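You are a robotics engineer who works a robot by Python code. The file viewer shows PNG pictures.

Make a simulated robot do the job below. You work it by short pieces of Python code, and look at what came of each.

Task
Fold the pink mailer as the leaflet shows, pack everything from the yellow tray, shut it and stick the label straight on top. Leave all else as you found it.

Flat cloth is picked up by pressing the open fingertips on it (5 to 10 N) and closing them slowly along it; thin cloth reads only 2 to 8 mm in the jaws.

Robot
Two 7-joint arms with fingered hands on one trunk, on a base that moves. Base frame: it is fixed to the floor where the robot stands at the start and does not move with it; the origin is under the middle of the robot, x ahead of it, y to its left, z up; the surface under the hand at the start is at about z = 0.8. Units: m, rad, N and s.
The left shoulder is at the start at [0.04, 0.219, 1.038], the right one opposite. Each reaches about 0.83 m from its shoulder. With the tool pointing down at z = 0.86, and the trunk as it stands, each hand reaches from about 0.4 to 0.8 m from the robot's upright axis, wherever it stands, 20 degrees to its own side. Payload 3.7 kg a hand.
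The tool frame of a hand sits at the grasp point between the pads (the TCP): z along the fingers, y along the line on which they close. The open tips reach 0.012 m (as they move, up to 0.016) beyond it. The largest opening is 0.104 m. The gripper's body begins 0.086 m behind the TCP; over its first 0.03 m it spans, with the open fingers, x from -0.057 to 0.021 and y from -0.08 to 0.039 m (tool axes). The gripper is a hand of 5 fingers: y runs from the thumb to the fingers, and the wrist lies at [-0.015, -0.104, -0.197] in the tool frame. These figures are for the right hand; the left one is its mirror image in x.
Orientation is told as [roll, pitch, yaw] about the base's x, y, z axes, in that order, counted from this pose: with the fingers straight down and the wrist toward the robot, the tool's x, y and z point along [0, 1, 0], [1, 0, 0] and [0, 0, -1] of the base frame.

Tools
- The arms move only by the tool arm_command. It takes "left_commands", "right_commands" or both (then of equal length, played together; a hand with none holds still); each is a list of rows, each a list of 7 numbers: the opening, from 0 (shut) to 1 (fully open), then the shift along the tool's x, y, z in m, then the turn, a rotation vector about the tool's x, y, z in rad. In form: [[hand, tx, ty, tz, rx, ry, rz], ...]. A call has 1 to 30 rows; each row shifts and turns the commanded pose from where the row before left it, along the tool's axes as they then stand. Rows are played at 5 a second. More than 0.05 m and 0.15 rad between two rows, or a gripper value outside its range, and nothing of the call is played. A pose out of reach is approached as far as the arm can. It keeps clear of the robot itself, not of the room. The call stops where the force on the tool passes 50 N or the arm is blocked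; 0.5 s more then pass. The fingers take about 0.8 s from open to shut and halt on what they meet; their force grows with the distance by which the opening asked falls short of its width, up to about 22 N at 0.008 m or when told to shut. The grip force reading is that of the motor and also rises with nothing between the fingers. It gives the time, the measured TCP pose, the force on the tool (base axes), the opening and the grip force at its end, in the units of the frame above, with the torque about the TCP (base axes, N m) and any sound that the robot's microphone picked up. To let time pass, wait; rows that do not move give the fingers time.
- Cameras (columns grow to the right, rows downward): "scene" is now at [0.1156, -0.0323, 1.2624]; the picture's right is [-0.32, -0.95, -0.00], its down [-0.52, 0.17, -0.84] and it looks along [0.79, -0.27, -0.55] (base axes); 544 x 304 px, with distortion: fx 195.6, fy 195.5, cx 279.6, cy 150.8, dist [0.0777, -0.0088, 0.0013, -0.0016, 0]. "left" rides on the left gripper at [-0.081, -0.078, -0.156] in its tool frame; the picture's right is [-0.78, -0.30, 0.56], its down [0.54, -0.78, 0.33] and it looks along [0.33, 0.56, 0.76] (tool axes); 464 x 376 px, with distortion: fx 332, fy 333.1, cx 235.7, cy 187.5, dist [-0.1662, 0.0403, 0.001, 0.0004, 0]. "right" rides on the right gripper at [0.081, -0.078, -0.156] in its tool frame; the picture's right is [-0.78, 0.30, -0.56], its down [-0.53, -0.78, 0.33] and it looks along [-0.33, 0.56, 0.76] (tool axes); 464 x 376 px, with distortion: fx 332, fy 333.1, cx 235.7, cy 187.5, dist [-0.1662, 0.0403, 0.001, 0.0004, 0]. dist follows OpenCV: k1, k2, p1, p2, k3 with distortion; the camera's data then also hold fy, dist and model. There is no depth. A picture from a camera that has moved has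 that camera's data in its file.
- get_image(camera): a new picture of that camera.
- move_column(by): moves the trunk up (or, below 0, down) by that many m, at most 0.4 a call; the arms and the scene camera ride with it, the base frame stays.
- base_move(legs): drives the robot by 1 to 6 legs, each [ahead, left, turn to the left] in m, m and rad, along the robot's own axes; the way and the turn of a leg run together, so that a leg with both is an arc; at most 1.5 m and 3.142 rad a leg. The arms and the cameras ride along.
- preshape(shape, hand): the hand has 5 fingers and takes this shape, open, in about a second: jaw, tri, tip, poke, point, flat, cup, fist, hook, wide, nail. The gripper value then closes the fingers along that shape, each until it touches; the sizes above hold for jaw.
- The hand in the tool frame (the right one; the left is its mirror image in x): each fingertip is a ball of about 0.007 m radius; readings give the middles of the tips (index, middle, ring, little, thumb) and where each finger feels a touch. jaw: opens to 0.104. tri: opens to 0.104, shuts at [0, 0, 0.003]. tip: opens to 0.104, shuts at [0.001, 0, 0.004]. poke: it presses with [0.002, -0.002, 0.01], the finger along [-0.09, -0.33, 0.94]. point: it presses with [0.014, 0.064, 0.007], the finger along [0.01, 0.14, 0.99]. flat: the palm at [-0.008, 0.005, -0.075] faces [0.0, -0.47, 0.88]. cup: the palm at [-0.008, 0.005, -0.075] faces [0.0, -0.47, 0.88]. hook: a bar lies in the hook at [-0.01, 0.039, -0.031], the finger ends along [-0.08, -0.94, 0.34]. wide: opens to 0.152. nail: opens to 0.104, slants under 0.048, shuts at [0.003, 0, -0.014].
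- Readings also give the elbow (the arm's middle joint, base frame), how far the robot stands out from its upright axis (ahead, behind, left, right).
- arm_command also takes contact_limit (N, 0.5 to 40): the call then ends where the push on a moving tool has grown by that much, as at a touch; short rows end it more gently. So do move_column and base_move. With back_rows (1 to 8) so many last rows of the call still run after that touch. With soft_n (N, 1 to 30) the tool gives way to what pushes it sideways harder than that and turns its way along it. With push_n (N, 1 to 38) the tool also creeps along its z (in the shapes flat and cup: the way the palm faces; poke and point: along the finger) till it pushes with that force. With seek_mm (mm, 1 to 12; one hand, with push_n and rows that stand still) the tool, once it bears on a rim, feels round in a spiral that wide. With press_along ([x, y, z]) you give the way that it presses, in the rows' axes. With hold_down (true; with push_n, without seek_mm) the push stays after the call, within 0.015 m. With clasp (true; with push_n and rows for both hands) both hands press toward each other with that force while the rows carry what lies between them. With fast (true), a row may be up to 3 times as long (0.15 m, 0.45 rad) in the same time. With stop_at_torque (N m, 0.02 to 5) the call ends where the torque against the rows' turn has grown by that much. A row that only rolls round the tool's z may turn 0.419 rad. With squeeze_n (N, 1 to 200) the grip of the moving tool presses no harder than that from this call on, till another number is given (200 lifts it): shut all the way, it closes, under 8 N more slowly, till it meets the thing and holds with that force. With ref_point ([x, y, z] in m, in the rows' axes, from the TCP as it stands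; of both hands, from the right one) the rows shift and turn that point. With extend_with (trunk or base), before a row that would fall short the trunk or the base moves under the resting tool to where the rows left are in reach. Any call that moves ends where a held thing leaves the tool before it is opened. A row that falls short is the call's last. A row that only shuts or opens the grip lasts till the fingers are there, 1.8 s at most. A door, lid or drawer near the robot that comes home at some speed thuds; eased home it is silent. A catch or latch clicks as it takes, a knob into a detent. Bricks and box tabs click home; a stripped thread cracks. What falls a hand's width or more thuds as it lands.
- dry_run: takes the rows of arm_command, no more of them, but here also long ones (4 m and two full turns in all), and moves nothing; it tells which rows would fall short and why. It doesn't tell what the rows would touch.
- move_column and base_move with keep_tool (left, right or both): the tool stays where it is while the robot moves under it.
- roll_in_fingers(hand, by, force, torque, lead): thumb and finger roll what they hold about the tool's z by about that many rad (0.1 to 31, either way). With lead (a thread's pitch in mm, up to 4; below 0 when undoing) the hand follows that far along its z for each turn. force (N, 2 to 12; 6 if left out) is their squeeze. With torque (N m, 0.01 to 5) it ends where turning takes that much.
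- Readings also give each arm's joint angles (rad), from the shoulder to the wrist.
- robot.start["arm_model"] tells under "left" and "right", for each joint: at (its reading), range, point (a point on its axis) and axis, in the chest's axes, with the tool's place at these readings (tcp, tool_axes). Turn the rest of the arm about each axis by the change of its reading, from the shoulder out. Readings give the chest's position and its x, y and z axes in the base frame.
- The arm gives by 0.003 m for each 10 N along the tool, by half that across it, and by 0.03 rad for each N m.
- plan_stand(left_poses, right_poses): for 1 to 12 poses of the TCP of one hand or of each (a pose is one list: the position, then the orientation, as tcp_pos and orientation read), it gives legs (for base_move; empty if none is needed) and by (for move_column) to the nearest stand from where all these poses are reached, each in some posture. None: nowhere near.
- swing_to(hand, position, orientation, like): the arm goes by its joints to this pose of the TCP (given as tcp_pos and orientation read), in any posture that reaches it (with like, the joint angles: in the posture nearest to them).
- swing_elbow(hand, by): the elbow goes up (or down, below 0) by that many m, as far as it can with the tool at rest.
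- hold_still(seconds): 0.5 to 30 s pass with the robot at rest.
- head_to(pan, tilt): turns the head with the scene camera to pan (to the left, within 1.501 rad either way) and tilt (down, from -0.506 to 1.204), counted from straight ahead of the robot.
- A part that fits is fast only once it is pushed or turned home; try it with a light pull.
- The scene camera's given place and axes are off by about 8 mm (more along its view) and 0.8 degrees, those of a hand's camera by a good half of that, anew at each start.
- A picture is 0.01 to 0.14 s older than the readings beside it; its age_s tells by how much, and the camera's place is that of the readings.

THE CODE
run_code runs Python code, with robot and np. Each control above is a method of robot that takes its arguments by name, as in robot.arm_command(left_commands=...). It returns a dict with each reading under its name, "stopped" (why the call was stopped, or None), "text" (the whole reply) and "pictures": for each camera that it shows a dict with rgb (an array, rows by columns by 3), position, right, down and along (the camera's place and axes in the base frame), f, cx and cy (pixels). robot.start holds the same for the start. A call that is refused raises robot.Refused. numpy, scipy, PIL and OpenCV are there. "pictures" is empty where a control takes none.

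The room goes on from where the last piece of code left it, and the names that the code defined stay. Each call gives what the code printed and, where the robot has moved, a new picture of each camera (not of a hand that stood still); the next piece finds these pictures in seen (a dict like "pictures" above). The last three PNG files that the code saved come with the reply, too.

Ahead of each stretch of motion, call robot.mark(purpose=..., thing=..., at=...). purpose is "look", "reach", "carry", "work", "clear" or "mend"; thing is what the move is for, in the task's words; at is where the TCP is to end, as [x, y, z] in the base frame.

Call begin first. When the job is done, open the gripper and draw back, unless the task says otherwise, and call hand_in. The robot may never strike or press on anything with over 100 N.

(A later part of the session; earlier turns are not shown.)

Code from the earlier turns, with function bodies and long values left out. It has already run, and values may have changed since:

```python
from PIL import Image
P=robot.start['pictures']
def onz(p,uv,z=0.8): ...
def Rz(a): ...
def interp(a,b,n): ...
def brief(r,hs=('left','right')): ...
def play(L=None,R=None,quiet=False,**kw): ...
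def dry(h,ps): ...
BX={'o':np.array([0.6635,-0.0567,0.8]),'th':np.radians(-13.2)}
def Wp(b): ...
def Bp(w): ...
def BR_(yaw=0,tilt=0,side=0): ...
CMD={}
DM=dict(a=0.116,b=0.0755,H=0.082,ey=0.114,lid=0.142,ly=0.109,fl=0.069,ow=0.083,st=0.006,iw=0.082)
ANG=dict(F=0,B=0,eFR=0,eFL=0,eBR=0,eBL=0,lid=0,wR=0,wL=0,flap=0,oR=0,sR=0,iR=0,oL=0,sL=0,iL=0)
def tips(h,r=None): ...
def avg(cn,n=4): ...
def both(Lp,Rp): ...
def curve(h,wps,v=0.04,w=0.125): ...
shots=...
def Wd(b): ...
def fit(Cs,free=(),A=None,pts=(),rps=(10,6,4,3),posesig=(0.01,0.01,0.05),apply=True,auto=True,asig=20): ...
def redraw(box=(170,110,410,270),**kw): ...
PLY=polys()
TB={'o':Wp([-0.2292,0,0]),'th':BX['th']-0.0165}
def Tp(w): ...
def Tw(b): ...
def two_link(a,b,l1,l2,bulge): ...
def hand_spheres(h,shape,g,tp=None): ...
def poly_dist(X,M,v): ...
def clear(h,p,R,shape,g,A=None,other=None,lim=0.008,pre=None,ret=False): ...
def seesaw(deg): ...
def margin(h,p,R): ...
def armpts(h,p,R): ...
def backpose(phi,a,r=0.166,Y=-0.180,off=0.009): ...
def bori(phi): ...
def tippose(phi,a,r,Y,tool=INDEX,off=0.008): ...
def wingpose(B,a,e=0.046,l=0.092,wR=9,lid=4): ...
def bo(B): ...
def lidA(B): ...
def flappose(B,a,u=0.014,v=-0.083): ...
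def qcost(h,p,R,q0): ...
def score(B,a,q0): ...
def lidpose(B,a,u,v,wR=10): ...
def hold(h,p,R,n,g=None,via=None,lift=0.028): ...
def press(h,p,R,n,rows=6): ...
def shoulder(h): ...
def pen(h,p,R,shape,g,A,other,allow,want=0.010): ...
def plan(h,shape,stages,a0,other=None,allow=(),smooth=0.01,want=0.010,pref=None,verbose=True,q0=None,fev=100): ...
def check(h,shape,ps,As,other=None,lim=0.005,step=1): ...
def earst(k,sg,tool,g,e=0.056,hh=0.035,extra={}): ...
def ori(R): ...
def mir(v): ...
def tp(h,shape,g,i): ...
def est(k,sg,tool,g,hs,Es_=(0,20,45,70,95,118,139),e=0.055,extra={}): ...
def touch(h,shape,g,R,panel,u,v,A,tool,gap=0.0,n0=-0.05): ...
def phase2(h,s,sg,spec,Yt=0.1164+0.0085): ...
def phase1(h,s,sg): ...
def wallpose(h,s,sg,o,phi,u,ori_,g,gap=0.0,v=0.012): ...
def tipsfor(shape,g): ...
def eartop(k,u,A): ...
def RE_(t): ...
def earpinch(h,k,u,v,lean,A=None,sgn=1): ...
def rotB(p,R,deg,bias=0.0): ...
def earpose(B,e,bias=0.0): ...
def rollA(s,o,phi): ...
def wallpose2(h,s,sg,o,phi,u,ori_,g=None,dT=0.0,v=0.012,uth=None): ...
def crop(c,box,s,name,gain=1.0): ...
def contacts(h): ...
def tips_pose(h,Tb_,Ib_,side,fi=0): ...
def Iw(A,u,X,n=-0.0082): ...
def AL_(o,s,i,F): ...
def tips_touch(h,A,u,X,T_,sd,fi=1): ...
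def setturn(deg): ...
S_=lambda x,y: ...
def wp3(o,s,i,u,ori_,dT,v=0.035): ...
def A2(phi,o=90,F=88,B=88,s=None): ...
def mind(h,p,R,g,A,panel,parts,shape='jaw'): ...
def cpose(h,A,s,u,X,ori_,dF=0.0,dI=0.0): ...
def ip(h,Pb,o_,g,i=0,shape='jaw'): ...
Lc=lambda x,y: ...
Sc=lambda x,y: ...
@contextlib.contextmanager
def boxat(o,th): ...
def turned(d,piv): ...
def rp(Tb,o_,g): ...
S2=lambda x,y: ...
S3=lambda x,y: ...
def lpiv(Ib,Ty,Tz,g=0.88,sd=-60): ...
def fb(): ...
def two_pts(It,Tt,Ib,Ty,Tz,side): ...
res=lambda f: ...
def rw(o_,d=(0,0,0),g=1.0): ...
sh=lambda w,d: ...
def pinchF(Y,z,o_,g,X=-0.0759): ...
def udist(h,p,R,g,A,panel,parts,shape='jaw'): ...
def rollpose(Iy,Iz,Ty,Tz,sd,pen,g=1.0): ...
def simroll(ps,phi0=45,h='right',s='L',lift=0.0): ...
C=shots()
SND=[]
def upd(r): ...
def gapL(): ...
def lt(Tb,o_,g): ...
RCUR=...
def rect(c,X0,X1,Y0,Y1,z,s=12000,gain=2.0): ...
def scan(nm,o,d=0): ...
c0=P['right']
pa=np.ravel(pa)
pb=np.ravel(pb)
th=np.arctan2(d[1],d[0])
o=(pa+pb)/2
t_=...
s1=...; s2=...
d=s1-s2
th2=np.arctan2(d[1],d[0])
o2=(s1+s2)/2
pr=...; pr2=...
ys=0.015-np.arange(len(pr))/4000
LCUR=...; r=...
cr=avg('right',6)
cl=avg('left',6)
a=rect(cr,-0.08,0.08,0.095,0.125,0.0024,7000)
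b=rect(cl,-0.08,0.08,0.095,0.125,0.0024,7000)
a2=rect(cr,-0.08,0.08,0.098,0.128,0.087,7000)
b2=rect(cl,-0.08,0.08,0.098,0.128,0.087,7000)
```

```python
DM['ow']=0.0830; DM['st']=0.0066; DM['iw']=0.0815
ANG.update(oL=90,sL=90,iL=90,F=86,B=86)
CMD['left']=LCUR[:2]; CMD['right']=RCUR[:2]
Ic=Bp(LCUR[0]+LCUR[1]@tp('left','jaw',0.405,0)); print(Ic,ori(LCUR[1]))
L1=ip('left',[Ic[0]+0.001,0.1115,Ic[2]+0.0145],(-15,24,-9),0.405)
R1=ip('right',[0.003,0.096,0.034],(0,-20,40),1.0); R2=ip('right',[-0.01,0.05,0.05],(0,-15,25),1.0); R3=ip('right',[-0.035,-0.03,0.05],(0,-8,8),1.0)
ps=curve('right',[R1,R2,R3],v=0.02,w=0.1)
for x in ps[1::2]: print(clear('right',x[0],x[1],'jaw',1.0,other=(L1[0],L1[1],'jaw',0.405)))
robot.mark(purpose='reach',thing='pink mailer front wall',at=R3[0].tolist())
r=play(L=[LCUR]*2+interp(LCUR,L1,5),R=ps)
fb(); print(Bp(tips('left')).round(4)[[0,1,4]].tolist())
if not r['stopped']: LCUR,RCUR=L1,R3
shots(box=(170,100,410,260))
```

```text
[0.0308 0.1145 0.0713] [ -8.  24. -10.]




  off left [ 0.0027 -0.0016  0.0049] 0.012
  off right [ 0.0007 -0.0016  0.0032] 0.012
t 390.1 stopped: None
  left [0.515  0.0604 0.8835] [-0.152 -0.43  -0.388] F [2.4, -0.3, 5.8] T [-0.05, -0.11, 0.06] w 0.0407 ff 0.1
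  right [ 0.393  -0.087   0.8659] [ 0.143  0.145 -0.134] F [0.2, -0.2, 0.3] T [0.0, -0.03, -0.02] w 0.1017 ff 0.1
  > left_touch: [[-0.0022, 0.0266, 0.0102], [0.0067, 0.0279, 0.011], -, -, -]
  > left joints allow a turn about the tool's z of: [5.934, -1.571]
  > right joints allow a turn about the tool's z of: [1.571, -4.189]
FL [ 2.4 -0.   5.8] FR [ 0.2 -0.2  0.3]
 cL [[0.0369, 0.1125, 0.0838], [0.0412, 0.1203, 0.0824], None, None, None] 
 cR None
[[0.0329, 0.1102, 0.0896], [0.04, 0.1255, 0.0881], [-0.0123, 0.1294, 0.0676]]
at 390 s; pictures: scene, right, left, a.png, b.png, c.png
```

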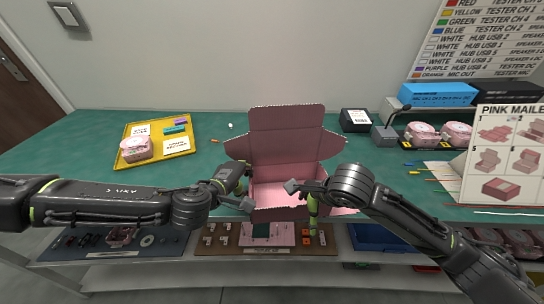

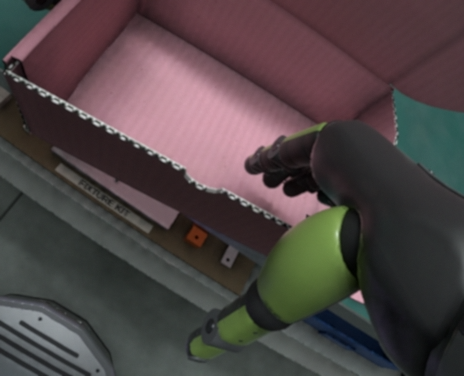

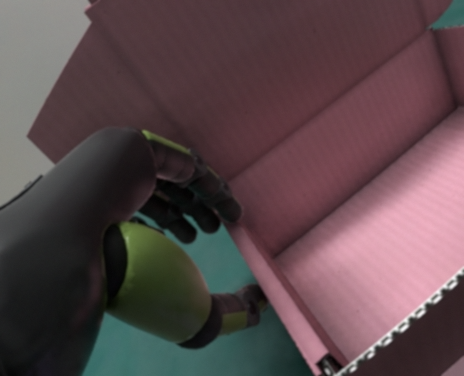

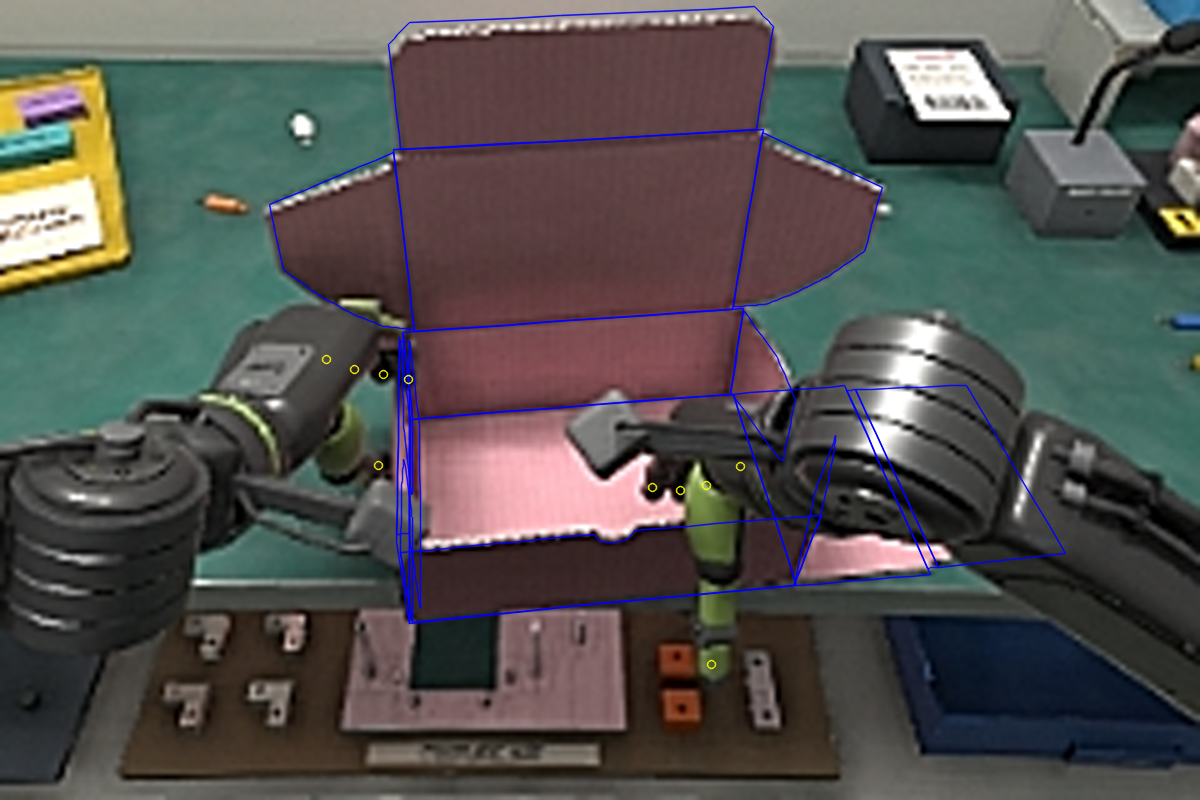

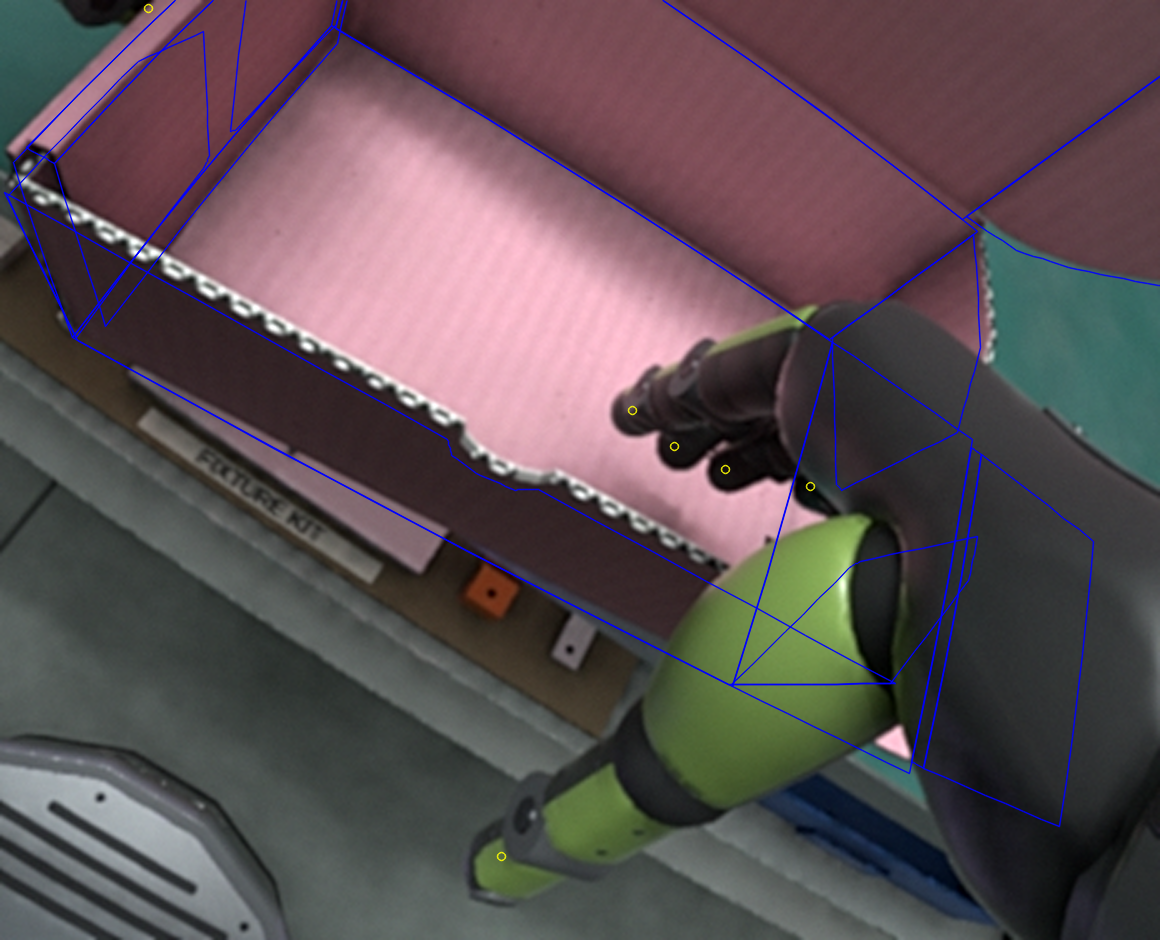

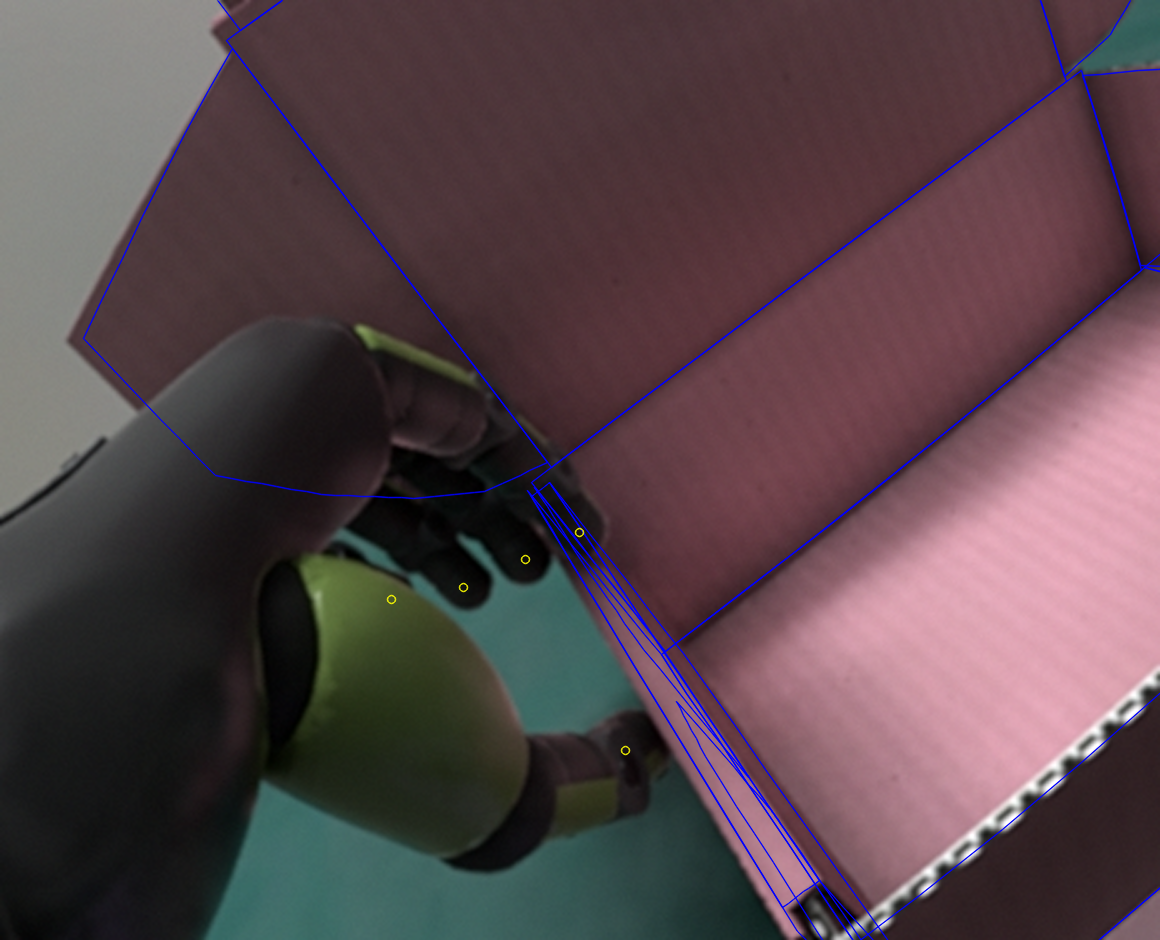

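```python
fit(list(C.values()),['F','B','lid','wR','wL','flap'],posesig=(0.003,0.003,0.02))
print(Tp(BX['o']),np.degrees(BX['th']-TB['th']))
PIV=[0.036,0.113,0]
for dd in (-8,-10):
  with boxat(*turned(np.radians(dd),PIV)):
    print(dd,'centre',Tp(BX['o']).round(3),'corners',[round(Tp(Wp(q))[0],3) for q in ([-0.0759,0.116,0],[-0.0759,-0.116,0],[-0.0715,-0.21,0],[-0.0685,-0.288,0])])
    for p,R,g,A,n,w in phase1('right','R',-1)[:4]:
        print('  ',Tp(p+R@tp('right','jaw',g,0)).round(3),w,margin('right',p,R),clear('right',p,R,'jaw',g,A=A))
```

```text
n [33, 7, 19] rms 1.21 shift(box axes) [-0.0009  0.0019] turn -0.30 {'F': (np.float64(45.9), np.float64(2.5)), 'B': (np.float64(84.0), np.float64(3.5)), 'lid': (np.float64(6.6), np.float64(7.1)), 'wR': (np.float64(7.4), np.float64(6.8)), 'wL': (np.float64(3.1), np.float64(4.8)), 'flap': (np.float64(5.4), np.float64(8.7))}
[ 0.0595 -0.0357  0.    ] 6.003975130972112
-8 centre [ 0.044 -0.031  0.   ] corners [np.float64(-0.028), np.float64(-0.036), np.float64(-0.035), np.float64(-0.035)]
   [-0.021 -0.268 -0.018] little3 0.45 little3/iR- -0, little2/iR- 4, ring2/iR- 7, ring3/iR- 8
   [-0.02  -0.268  0.019] index2 0.33 index2/iR- -0, index3/iR- 0, little3/iR- 2, middle2/iR- 2, middle3/iR- 3, ring2/iR- 4, ring3/iR- 5, little2/iR- 5
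   [-0.018 -0.264  0.048] index3 0.20 index3/iR- -0, index2/iR- -0, middle2/iR- 6, middle3/iR- 6
   [-0.014 -0.252  0.077] index2 0.04 index2/iR- -0, index3/iR- 1, index1/iR- 7
-10 centre [ 0.04 -0.03  0.  ] corners [np.float64(-0.028), np.float64(-0.044), np.float64(-0.046), np.float64(-0.049)]
   [-0.033 -0.264 -0.017] little3 0.44 little3/iR- -0, little2/iR- 4, ring2/iR- 7, ring3/iR- 8
   [-0.032 -0.264  0.019] index2 0.39 index2/iR- -0, index3/iR- 0, little3/iR- 2, middle2/iR- 2, middle3/iR- 3, ring2/iR- 4, ring3/iR- 5, little2/iR- 5
   [-0.029 -0.26   0.048] index3 0.27 index3/iR- -0, index2/iR- -0, middle2/iR- 6, middle3/iR- 6
   [-0.026 -0.248  0.077] index2 0.03 index2/iR- -0, index3/iR- 1, index1/iR- 7
at 390 s; pictures: none, as the robot has not moved
```

```python
BX['th']+=np.radians(0.30); BX['o']=BX['o']-Wd([-0.0009,0.0019,0]); ANG.update(F=87.5,B=86,lid=2,wR=15,wL=0,flap=0)
CMD['left']=LCUR[:2]; CMD['right']=RCUR[:2]
Ra=ip('right',[-0.060,-0.045,0.028],(0,-6,3),1.0); Rb=ip('right',[-0.0685,-0.045,0.024],(0,-6,3),1.0)
print(clear('right',*Ra[:2],'jaw',1.0),'|',clear('right',*Rb[:2],'jaw',1.0))
def rotw(w,d,piv):
    Pw=Wp(piv); return (Pw+Rz(d)@(w[0]-Pw),Rz(d)@w[1],w[2])
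dd=np.radians(-7.5)
Rp=interp(RCUR,Ra,3)+interp(Ra,Rb,2)+[rotw(Rb,dd*k/6,PIV) for k in range(1,7)]
Lp=[LCUR]*5+[rotw(LCUR,dd*k/6,PIV) for k in range(1,7)]
dry('right',Rp); dry('left',Lp)
robot.mark(purpose='work',thing='pink mailer (turn it at the bench edge)',at=Rp[-1][0].tolist())
r=play(L=Lp,R=Rp); fb()
if not r['stopped']:
    LCUR,RCUR=Lp[-1],Rp[-1]; BX['o'],BX['th']=turned(dd,PIV)
shots(box=(170,100,410,260))
```

```text
index1/F+ -4, little1/F+ -3, ring1/F+ -3, middle1/F+ -3, little2/F+ -2, index2/F+ -0, ring2/F+ 0, middle2/F+ 0, index3/F+ 6, middle3/F+ 6, ring3/F+ 7 | index1/F- -10, ring1/F+ -9, middle1/F- -9, middle1/F+ -9, ring1/F- -9, index2/F- -9, ring2/F+ -8, middle2/F+ -8, little1/F- -8, index2/F+ -8, little2/F- -7, little2/F+ -7, index3/F+ -3, middle3/F+ -3, ring3/F+ -2, little3/F+ 6, little1/eFR+ 7
right every row is in reach
right fingertips at the last pose, as now bent (base frame): [[0.396, -0.08, 0.827], [0.392, -0.097, 0.825], [0.389, -0.112, 0.827], [0.383, -0.128, 0.847], [0.281, -0.056, 0.841]]
left every row is in reach
left fingertips at the last pose, as now bent (base frame): [[0.535, 0.046, 0.887], [0.546, 0.06, 0.885], [0.555, 0.075, 0.887], [0.56, 0.09, 0.896], [0.496, 0.076, 0.865]]
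  off left [ 0.0001 -0.0045  0.005 ] 0.02
t 392.8 stopped: None
  left [0.5145 0.0608 0.8836] [-0.156 -0.431 -0.533] F [-2.4, -2.3, 4.6] T [-0.05, -0.16, -0.13] w 0.0419 ff 0.1
  right [ 0.3388 -0.0713  0.8367] [ 0.052  0.104 -0.258] F [1.6, 0.2, 1.0] T [0.01, 0.04, 0.0] w 0.1017 ff 0.1
  > left_touch: [[-0.0025, 0.0281, 0.0113], [0.0077, 0.0288, 0.0132], -, -, [-0.0057, -0.0281, 0.0047]]
  > right_touch: [[0.0091, 0.0319, -0.0499], -, -, -, -]
  > left joints allow a turn about the tool's z of: [5.76, -1.92]
  > right joints allow a turn about the tool's z of: [1.222, -4.538]
FL [-2.1 -2.6  4.6] FR [1.6 0.4 1. ]
 cL [[0.036, 0.1079, 0.0836], [0.0418, 0.1161, 0.0808], None, None, [-0.0144, 0.1274, 0.0665]] 
 cR [[-0.1104, -0.0276, 0.0815], None, None, None, None]
at 393 s; pictures: scene, right, left, a.png, b.png, c.png
```

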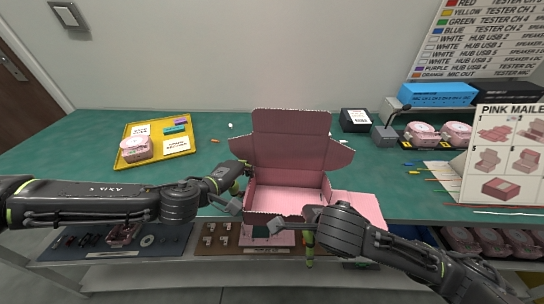

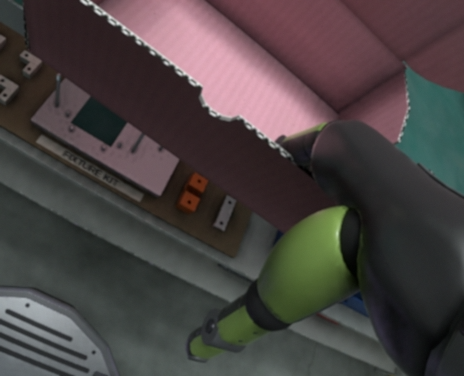

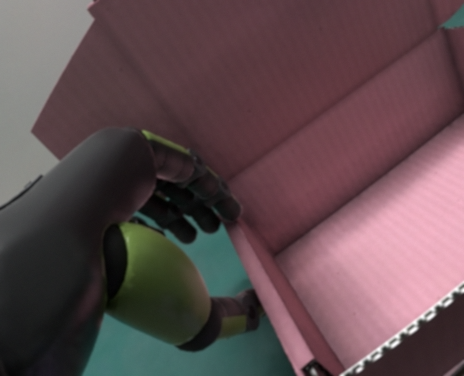

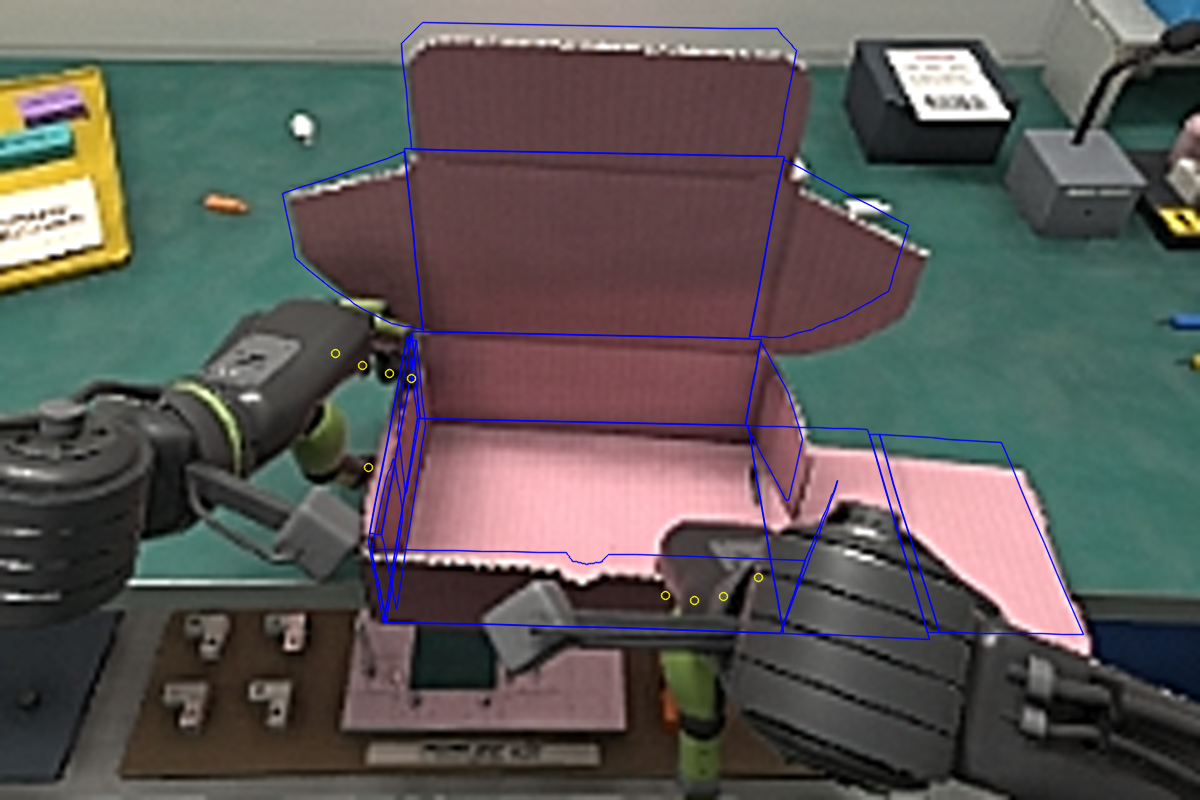

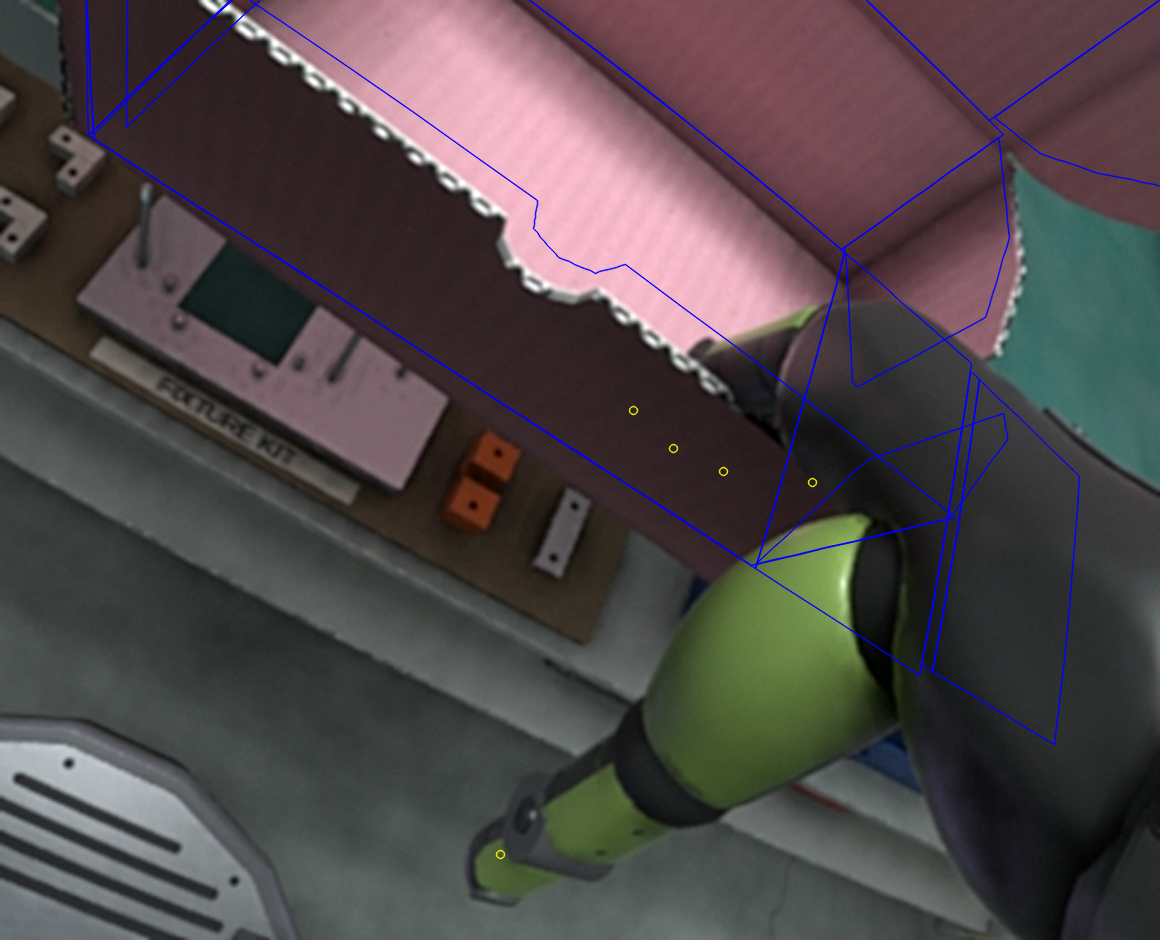

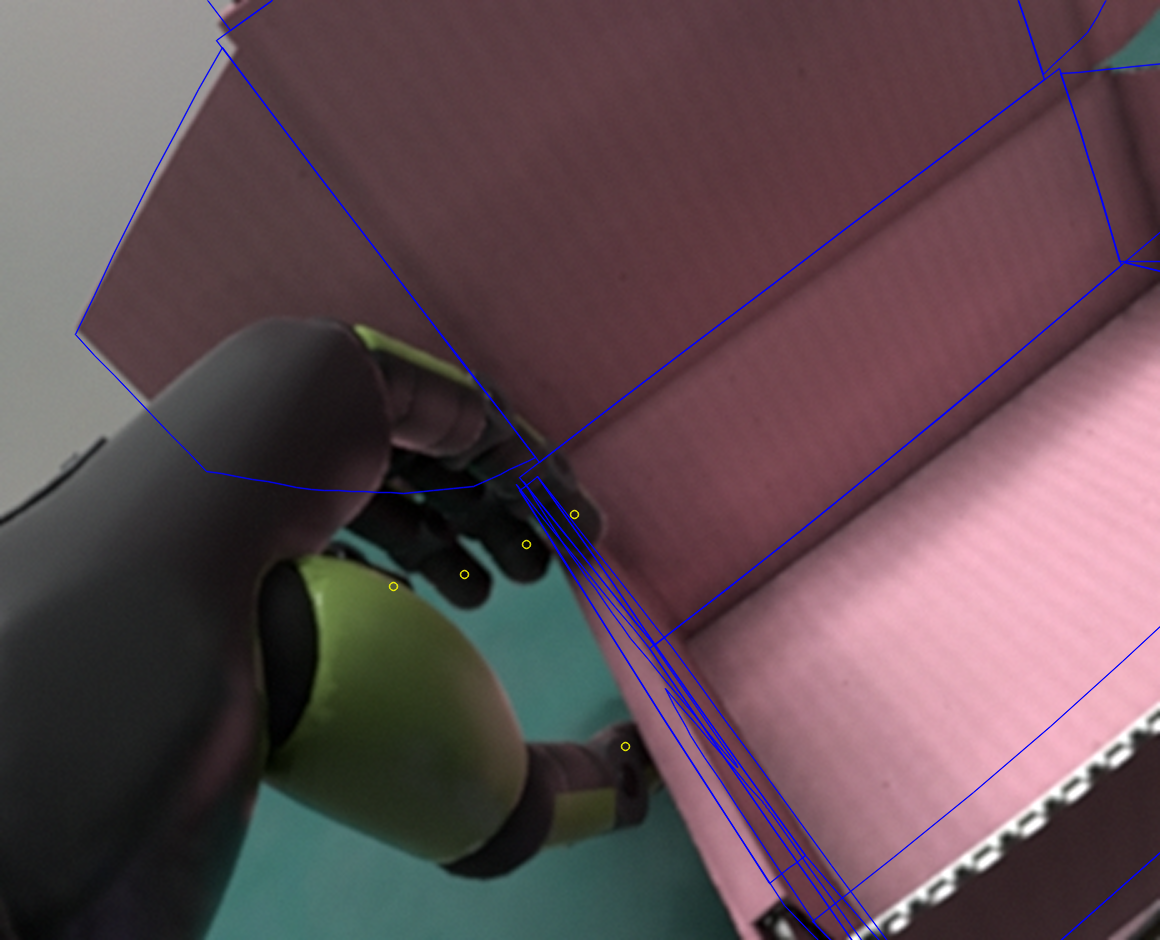

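```python
pts=[(C['scene'],'iR',(0.0815,0.0685),S2(1022,470)),(C['scene'],'B',(0,-0.1145),S2(752,440)),(C['scene'],'F',(0.0813,-0.1145),S2(365,557)),
(C['scene'],'lid',(0.142,0.107),S2(412,163)),(C['scene'],'lid',(0.142,-0.107),S2(797,182)),(C['scene'],'F',(0.0703,0),S2(583,582)),
(C['right'],'B',(0,-0.1145),Lc(845,280)),(C['right'],'B',(0.0813,-0.1145),Lc(1010,153)),(C['right'],'F',(0,-0.1145),Lc(78,130)),(C['right'],'F',(0.0813,0.011),Lc(598,293)),(C['right'],'F',(0.0813,-0.011),Lc(505,215)),
(C['left'],'B',(0,0.1085),Lc(683,636)),(C['left'],'B',(0.0813,-0.1145),Lc(1100,68))]
fit(list(C.values()),['F','B','lid'],pts=pts,auto=False,posesig=(0.02,0.02,0.2))
redraw(box=(170,100,410,260))
print(Tp(BX['o']),np.degrees(BX['th']-TB['th']),[round(Tp(Wp(q))[0],3) for q in ([-0.0759,0.116,0],[-0.0759,-0.116,0],[-0.0715,-0.21,0],[-0.0685,-0.288,0])])
print(Bp(tips('left')).round(4),Bp(tips('right')).round(4))
```

```text
n [] rms 2.55 shift(box axes) [-0.009  -0.0014] turn -2.92 {'F': (np.float64(86.7), np.float64(0.5)), 'B': (np.float64(84.1), np.float64(1.2)), 'lid': (np.float64(9.5), np.float64(1.8))}
[ 0.0366 -0.0347  0.    ] -4.120502913697712 [np.float64(-0.031), np.float64(-0.047), np.float64(-0.05), np.float64(-0.052)]
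[[ 0.0362  0.1108  0.0905]
 [ 0.0418  0.1256  0.0881]
 [ 0.0454  0.1434  0.0896]
 [ 0.0462  0.1593  0.0987]
 [-0.0136  0.1292  0.0671]] [[-0.0579 -0.0478  0.026 ]
 [-0.0582 -0.0647  0.0231]
 [-0.0559 -0.0809  0.0259]
 [-0.054  -0.0984  0.0449]
 [-0.1764 -0.0593  0.0399]]
at 393 s; pictures: a.png, b.png, c.png
```

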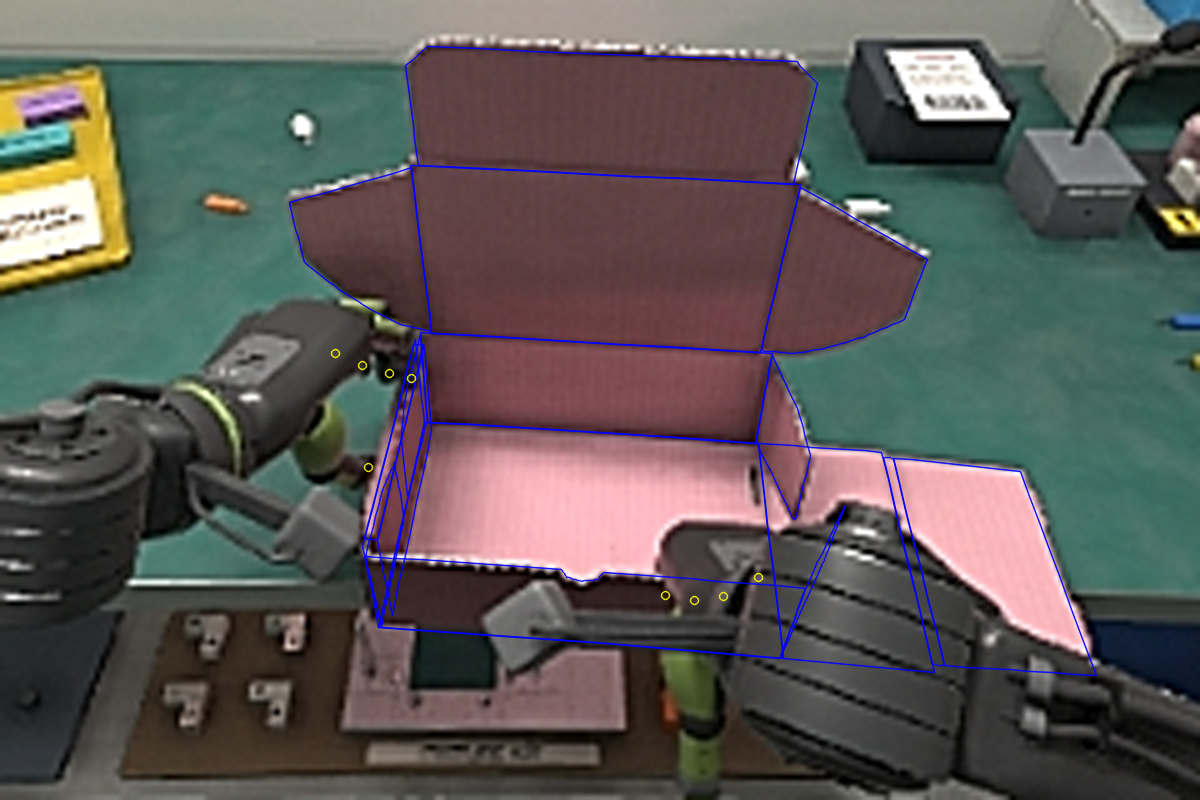

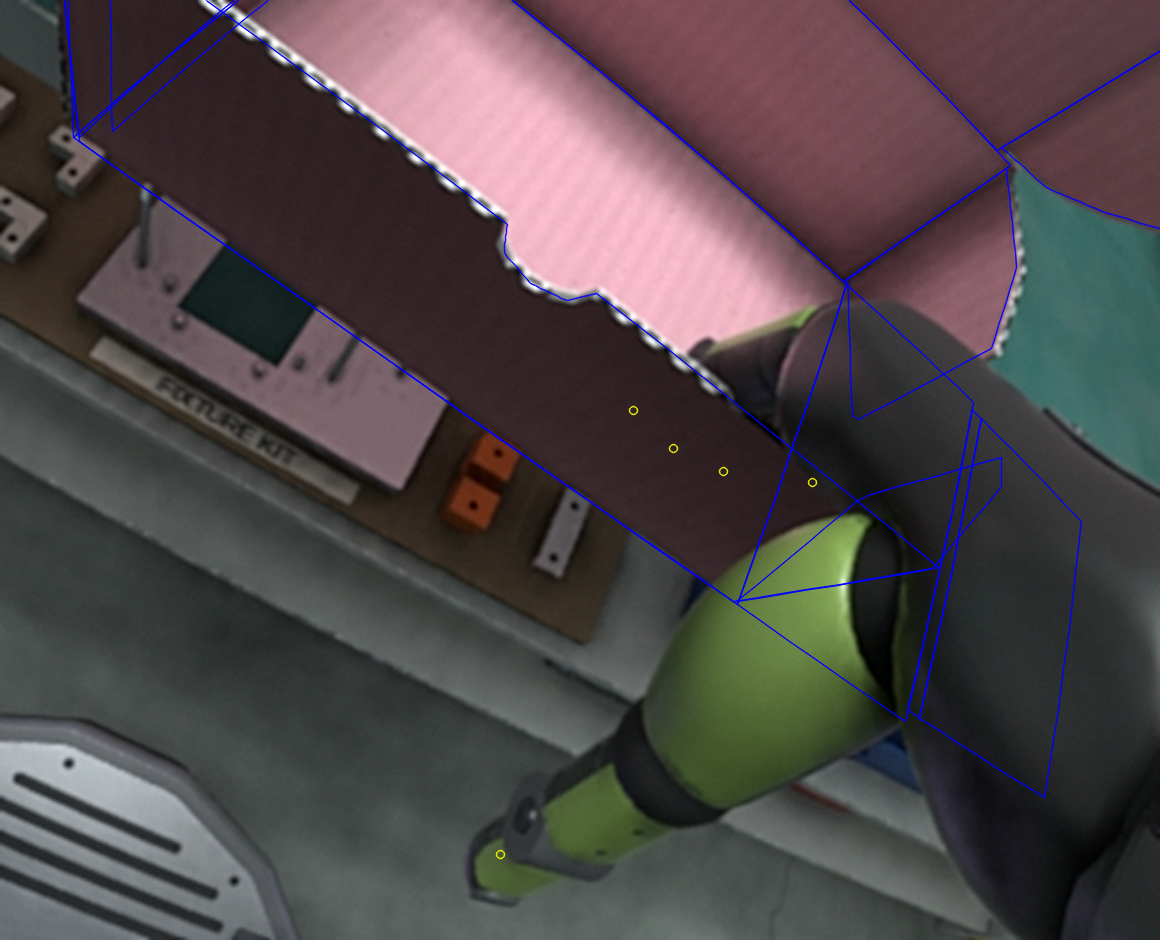

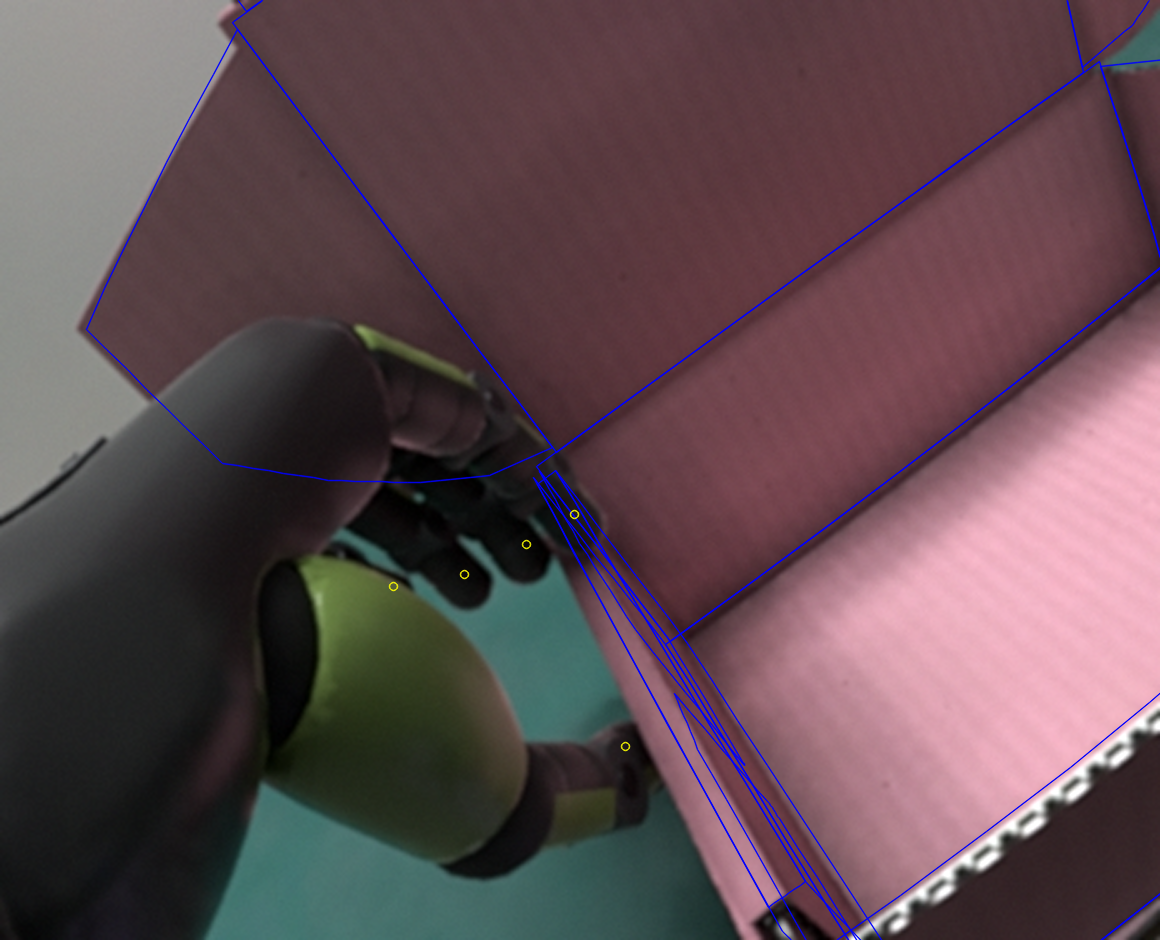

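```python
ANG.update(F=87,B=85,lid=8,oL=88.5,sL=90,iL=91.5)
HL=(Wp([0.026,0.040,0.0135]),BR_(-88,0,5),0.42)
print('hold',[Bp(HL[0]+HL[1]@tp('left','jaw',0.42,i)).round(3).tolist() for i in range(5)],margin('left',*HL[:2]),clear('left',*HL[:2],'jaw',0.42,lim=0.012))
def earpose(th,o_,u=0.052,z=0.052,k='eFR',i=0,g=1.0):
    A={k:th}; R=BR_(*o_); p,n,w=touch('right','jaw',g,R,k,u,np.sign(PLY[k][1][1])*z,A,tp('right','jaw',g,i),n0=-0.03); return (p,R,g),A,w
for o_ in [(0,5,30),(10,10,25),(15,0,30)]:
    print(o_)
    for th in (62,90,115,136):
        w,A,nm_=earpose(th,o_); print('  ',th,Bp(w[0]+w[1]@tp('right','jaw',1,0)).round(3),nm_,margin('right',*w[:2]),clear('right',*w[:2],'jaw',1.0,A=A,other=(HL[0],HL[1],'jaw',0.42)))
```

```text
hold [[0.021, 0.011, 0.009], [0.038, 0.012, 0.01], [0.054, 0.011, 0.016], [0.068, 0.011, 0.032], [0.025, 0.07, 0.011]] 0.84 index3/base+ 1, middle3/base+ 1, motor/wL+ 2, thumb3/base+ 2, index3/table 2, little3/B+ 3, little2/B+ 3, middle3/table 3, thumb3/table 4, palm/lid+ 4, little1/B+ 5, ring3/base+ 7, little1/lid+ 8, ring3/table 9
(0, 5, 30)
   62 [-0.036 -0.146  0.055] index3 -- index3/eFR- -0
   90 [-0.027 -0.122  0.056] index3 -- index3/eFR- -0, index2/eFR- 6
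   115 [-0.028 -0.099  0.056] index3 -- index3/eFR- -0, index2/eFR- 3
   136 [-0.037 -0.083  0.055] index2 -- index2/eFR- -0, index3/eFR- 0, index1/eFR- 3
(10, 10, 25)
   62 [-0.036 -0.146  0.055] index3 0.04 index3/eFR- -0
   90 [-0.027 -0.122  0.056] index3 0.05 index3/eFR- -0, index2/eFR- 6
   115 [-0.028 -0.099  0.056] index3 0.04 index3/eFR- -0, index2/eFR- 3
   136 [-0.037 -0.083  0.055] index2 -- index2/eFR- -0, index3/eFR- 0, index1/eFR- 3
(15, 0, 30)
   62 [-0.036 -0.146  0.055] index3 0.16 index3/eFR- -0
   90 [-0.027 -0.122  0.056] index3 0.17 index3/eFR- -0, index2/eFR- 8
   115 [-0.028 -0.099  0.056] index3 0.15 index3/eFR- -0, index2/eFR- 5
   136 [-0.037 -0.082  0.055] index3 0.11 index3/eFR- -0, index2/eFR- 3
at 393 s; pictures: none, as the robot has not moved
```

```python
HL=(Wp([0.014,0.040,0.0135]),BR_(-85,0,2),0.42)
print('hold',[Bp(HL[0]+HL[1]@tp('left','jaw',0.42,i)).round(3).tolist() for i in range(5)],margin('left',*HL[:2]),clear('left',*HL[:2],'jaw',0.42,lim=0.014))
for o_ in [(30,5,25),(35,15,20),(45,15,15)]:
    print(o_)
    for th in (62,100,136):
        w,A,nm_=earpose(th,o_); print('  ',th,Bp(w[0]+w[1]@tp('right','jaw',1,0)).round(3),nm_,margin('right',*w[:2]),clear('right',*w[:2],'jaw',1.0,A=A,other=(HL[0],HL[1],'jaw',0.42)))
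for p,R,g,A,n,w in phase1('right','R',-1):
    print('  ',Tp(p+R@tp('right','jaw',g,0)).round(3),w,margin('right',p,R),clear('right',p,R,'jaw',g,A=A,other=(HL[0],HL[1],'jaw',0.42)))
```

```text
hold [[0.011, 0.011, 0.01], [0.028, 0.012, 0.009], [0.044, 0.013, 0.014], [0.058, 0.013, 0.03], [0.011, 0.07, 0.011]] 0.82 middle3/base+ 1, index3/base+ 1, thumb3/base+ 2, middle3/table 2, index3/table 3, thumb3/table 4, ring3/base+ 6, ring3/table 7, motor/wL+ 9, palm/lid+ 10, little2/B+ 11, little3/B+ 12, little1/B+ 12
(30, 5, 25)
   62 [-0.036 -0.146  0.055] index3 0.27 index3/eFR- -0, middle3/eFR- 7
   100 [-0.026 -0.113  0.056] index3 0.27 index3/eFR- -0, index2/eFR- 7
   136 [-0.037 -0.082  0.055] index3 0.21 index3/eFR- -0, index2/eFR- 3
(35, 15, 20)
   62 [-0.036 -0.146  0.055] index3 0.28 index3/eFR- -0, middle3/eFR- 5
   100 [-0.026 -0.113  0.056] index3 0.27 index3/eFR- -0, index2/eFR- 8
   136 [-0.037 -0.082  0.055] index3 0.21 index3/eFR- -0, index2/eFR- 2, index1/eFR- 8
(45, 15, 15)
   62 [-0.036 -0.146  0.055] index3 0.35 index3/eFR- -0, middle3/eFR- 3
   100 [-0.026 -0.113  0.056] index3 0.34 index3/eFR- -0, ring3/eBR- 5, index2/eFR- 8
   136 [-0.037 -0.082  0.055] index3 0.27 index3/eFR- -0, index2/eFR- 2
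   [-0.036 -0.269 -0.017] little3 0.43 little3/iR- -0, little2/iR- 4, ring2/iR- 7, ring3/iR- 8
   [-0.035 -0.269  0.019] index2 0.39 index2/iR- -0, index3/iR- 0, little3/iR- 2, middle2/iR- 2, middle3/iR- 3, ring2/iR- 4, ring3/iR- 5, little2/iR- 5
   [-0.033 -0.265  0.048] index3 0.27 index3/iR- -0, index2/iR- -0, middle2/iR- 6, middle3/iR- 6
   [-0.029 -0.253  0.077] index2 0.04 index2/iR- -0, index3/iR- 1, index1/iR- 7
   [-0.015 -0.226  0.11 ] index2 0.51 index2/iR- -0, index3/iR- 1, index1/iR- 4
   [ 0.002 -0.192  0.132] index3 0.15 index3/iR- -0, index2/iR- 1, middle3/iR- 6
   [ 0.016 -0.157  0.143] index3 0.62 index3/iR- -0, index2/iR- 3, middle3/iR- 4
at 393 s; pictures: none, as the robot has not moved
```

```python
def chk(Lp,Rp,A=None,step=1,lim=0.006,sL='jaw',sR='jaw'):
    n=max(len(Lp or []),len(Rp or []))
    for k in range(0,n,step):
        l=Lp[min(k,len(Lp)-1)] if Lp else LCUR; r_=Rp[min(k,len(Rp)-1)] if Rp else RCUR
        a=clear('left',l[0],l[1],sL,l[2],A=A,other=(r_[0],r_[1],sR,r_[2]),lim=lim) if Lp else ''
        b=clear('right',r_[0],r_[1],sR,r_[2],A=A,other=None if Lp else (l[0],l[1],sL,l[2]),lim=lim) if Rp else ''
        if a or b: print(k,'L:',a[:150],'| R:',b[:150])
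CMD['left']=LCUR[:2]; CMD['right']=RCUR[:2]
EO=(32,5,25); E0=sh(earpose(62,EO)[0],[-0.004,-0.014,0])
Lp=curve('left',[sh(LCUR,[-0.003,0.003,0.025]),(Wp([0.005,0.085,0.125]),BR_(-50,8,-3),0.42),(Wp([0.012,0.042,0.095]),BR_(-80,0,1),0.42),sh(HL,[0,0,0.018])],v=0.03,w=0.12)
Rp=curve('right',[sh(RCUR,[0.012,0,0.012]),ip('right',[-0.045,-0.07,0.11],(10,0,8),1.0),ip('right',[-0.042,-0.15,0.11],(28,5,20),1.0),E0],v=0.03,w=0.12)
Lp,Rp=both(Lp,Rp); print(len(Lp)); chk(Lp,Rp); dry('left',Lp); dry('right',Rp)
```

```text
14
6 L: little2/lid+ 6 | R: 
7 L: little2/lid+ 5, little1/lid+ 6 | R: 
8 L: little1/lid+ 5, little2/lid+ 5 | R: 
9 L: palm/lid+ 5, little1/lid+ 5, little2/lid+ 6 | R: 
10 L: palm/lid+ 4 | R: 
11 L: palm/lid+ 6 | R: 
left every row is in reach
left fingertips at the last pose, as now bent (base frame): [[0.482, -0.045, 0.829], [0.499, -0.05, 0.83], [0.515, -0.053, 0.834], [0.528, -0.057, 0.847], [0.501, 0.009, 0.831]]
right right hand would fall short: row 5, 6, 7, 8, 9, 10 (row 5: joint 4 at its end (1 is at the shoulder); short by 0.015 m and 0.052 rad; another posture of the arm reaches the last pose; with extend_with the robot looks for a place from which the rows are in reach)
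right fingertips at the last pose, as now bent (base frame): [[0.378, -0.193, 0.858], [0.382, -0.208, 0.85], [0.387, -0.222, 0.846], [0.39, -0.246, 0.857], [0.265, -0.228, 0.846]]
at 393 s; pictures: scene
```

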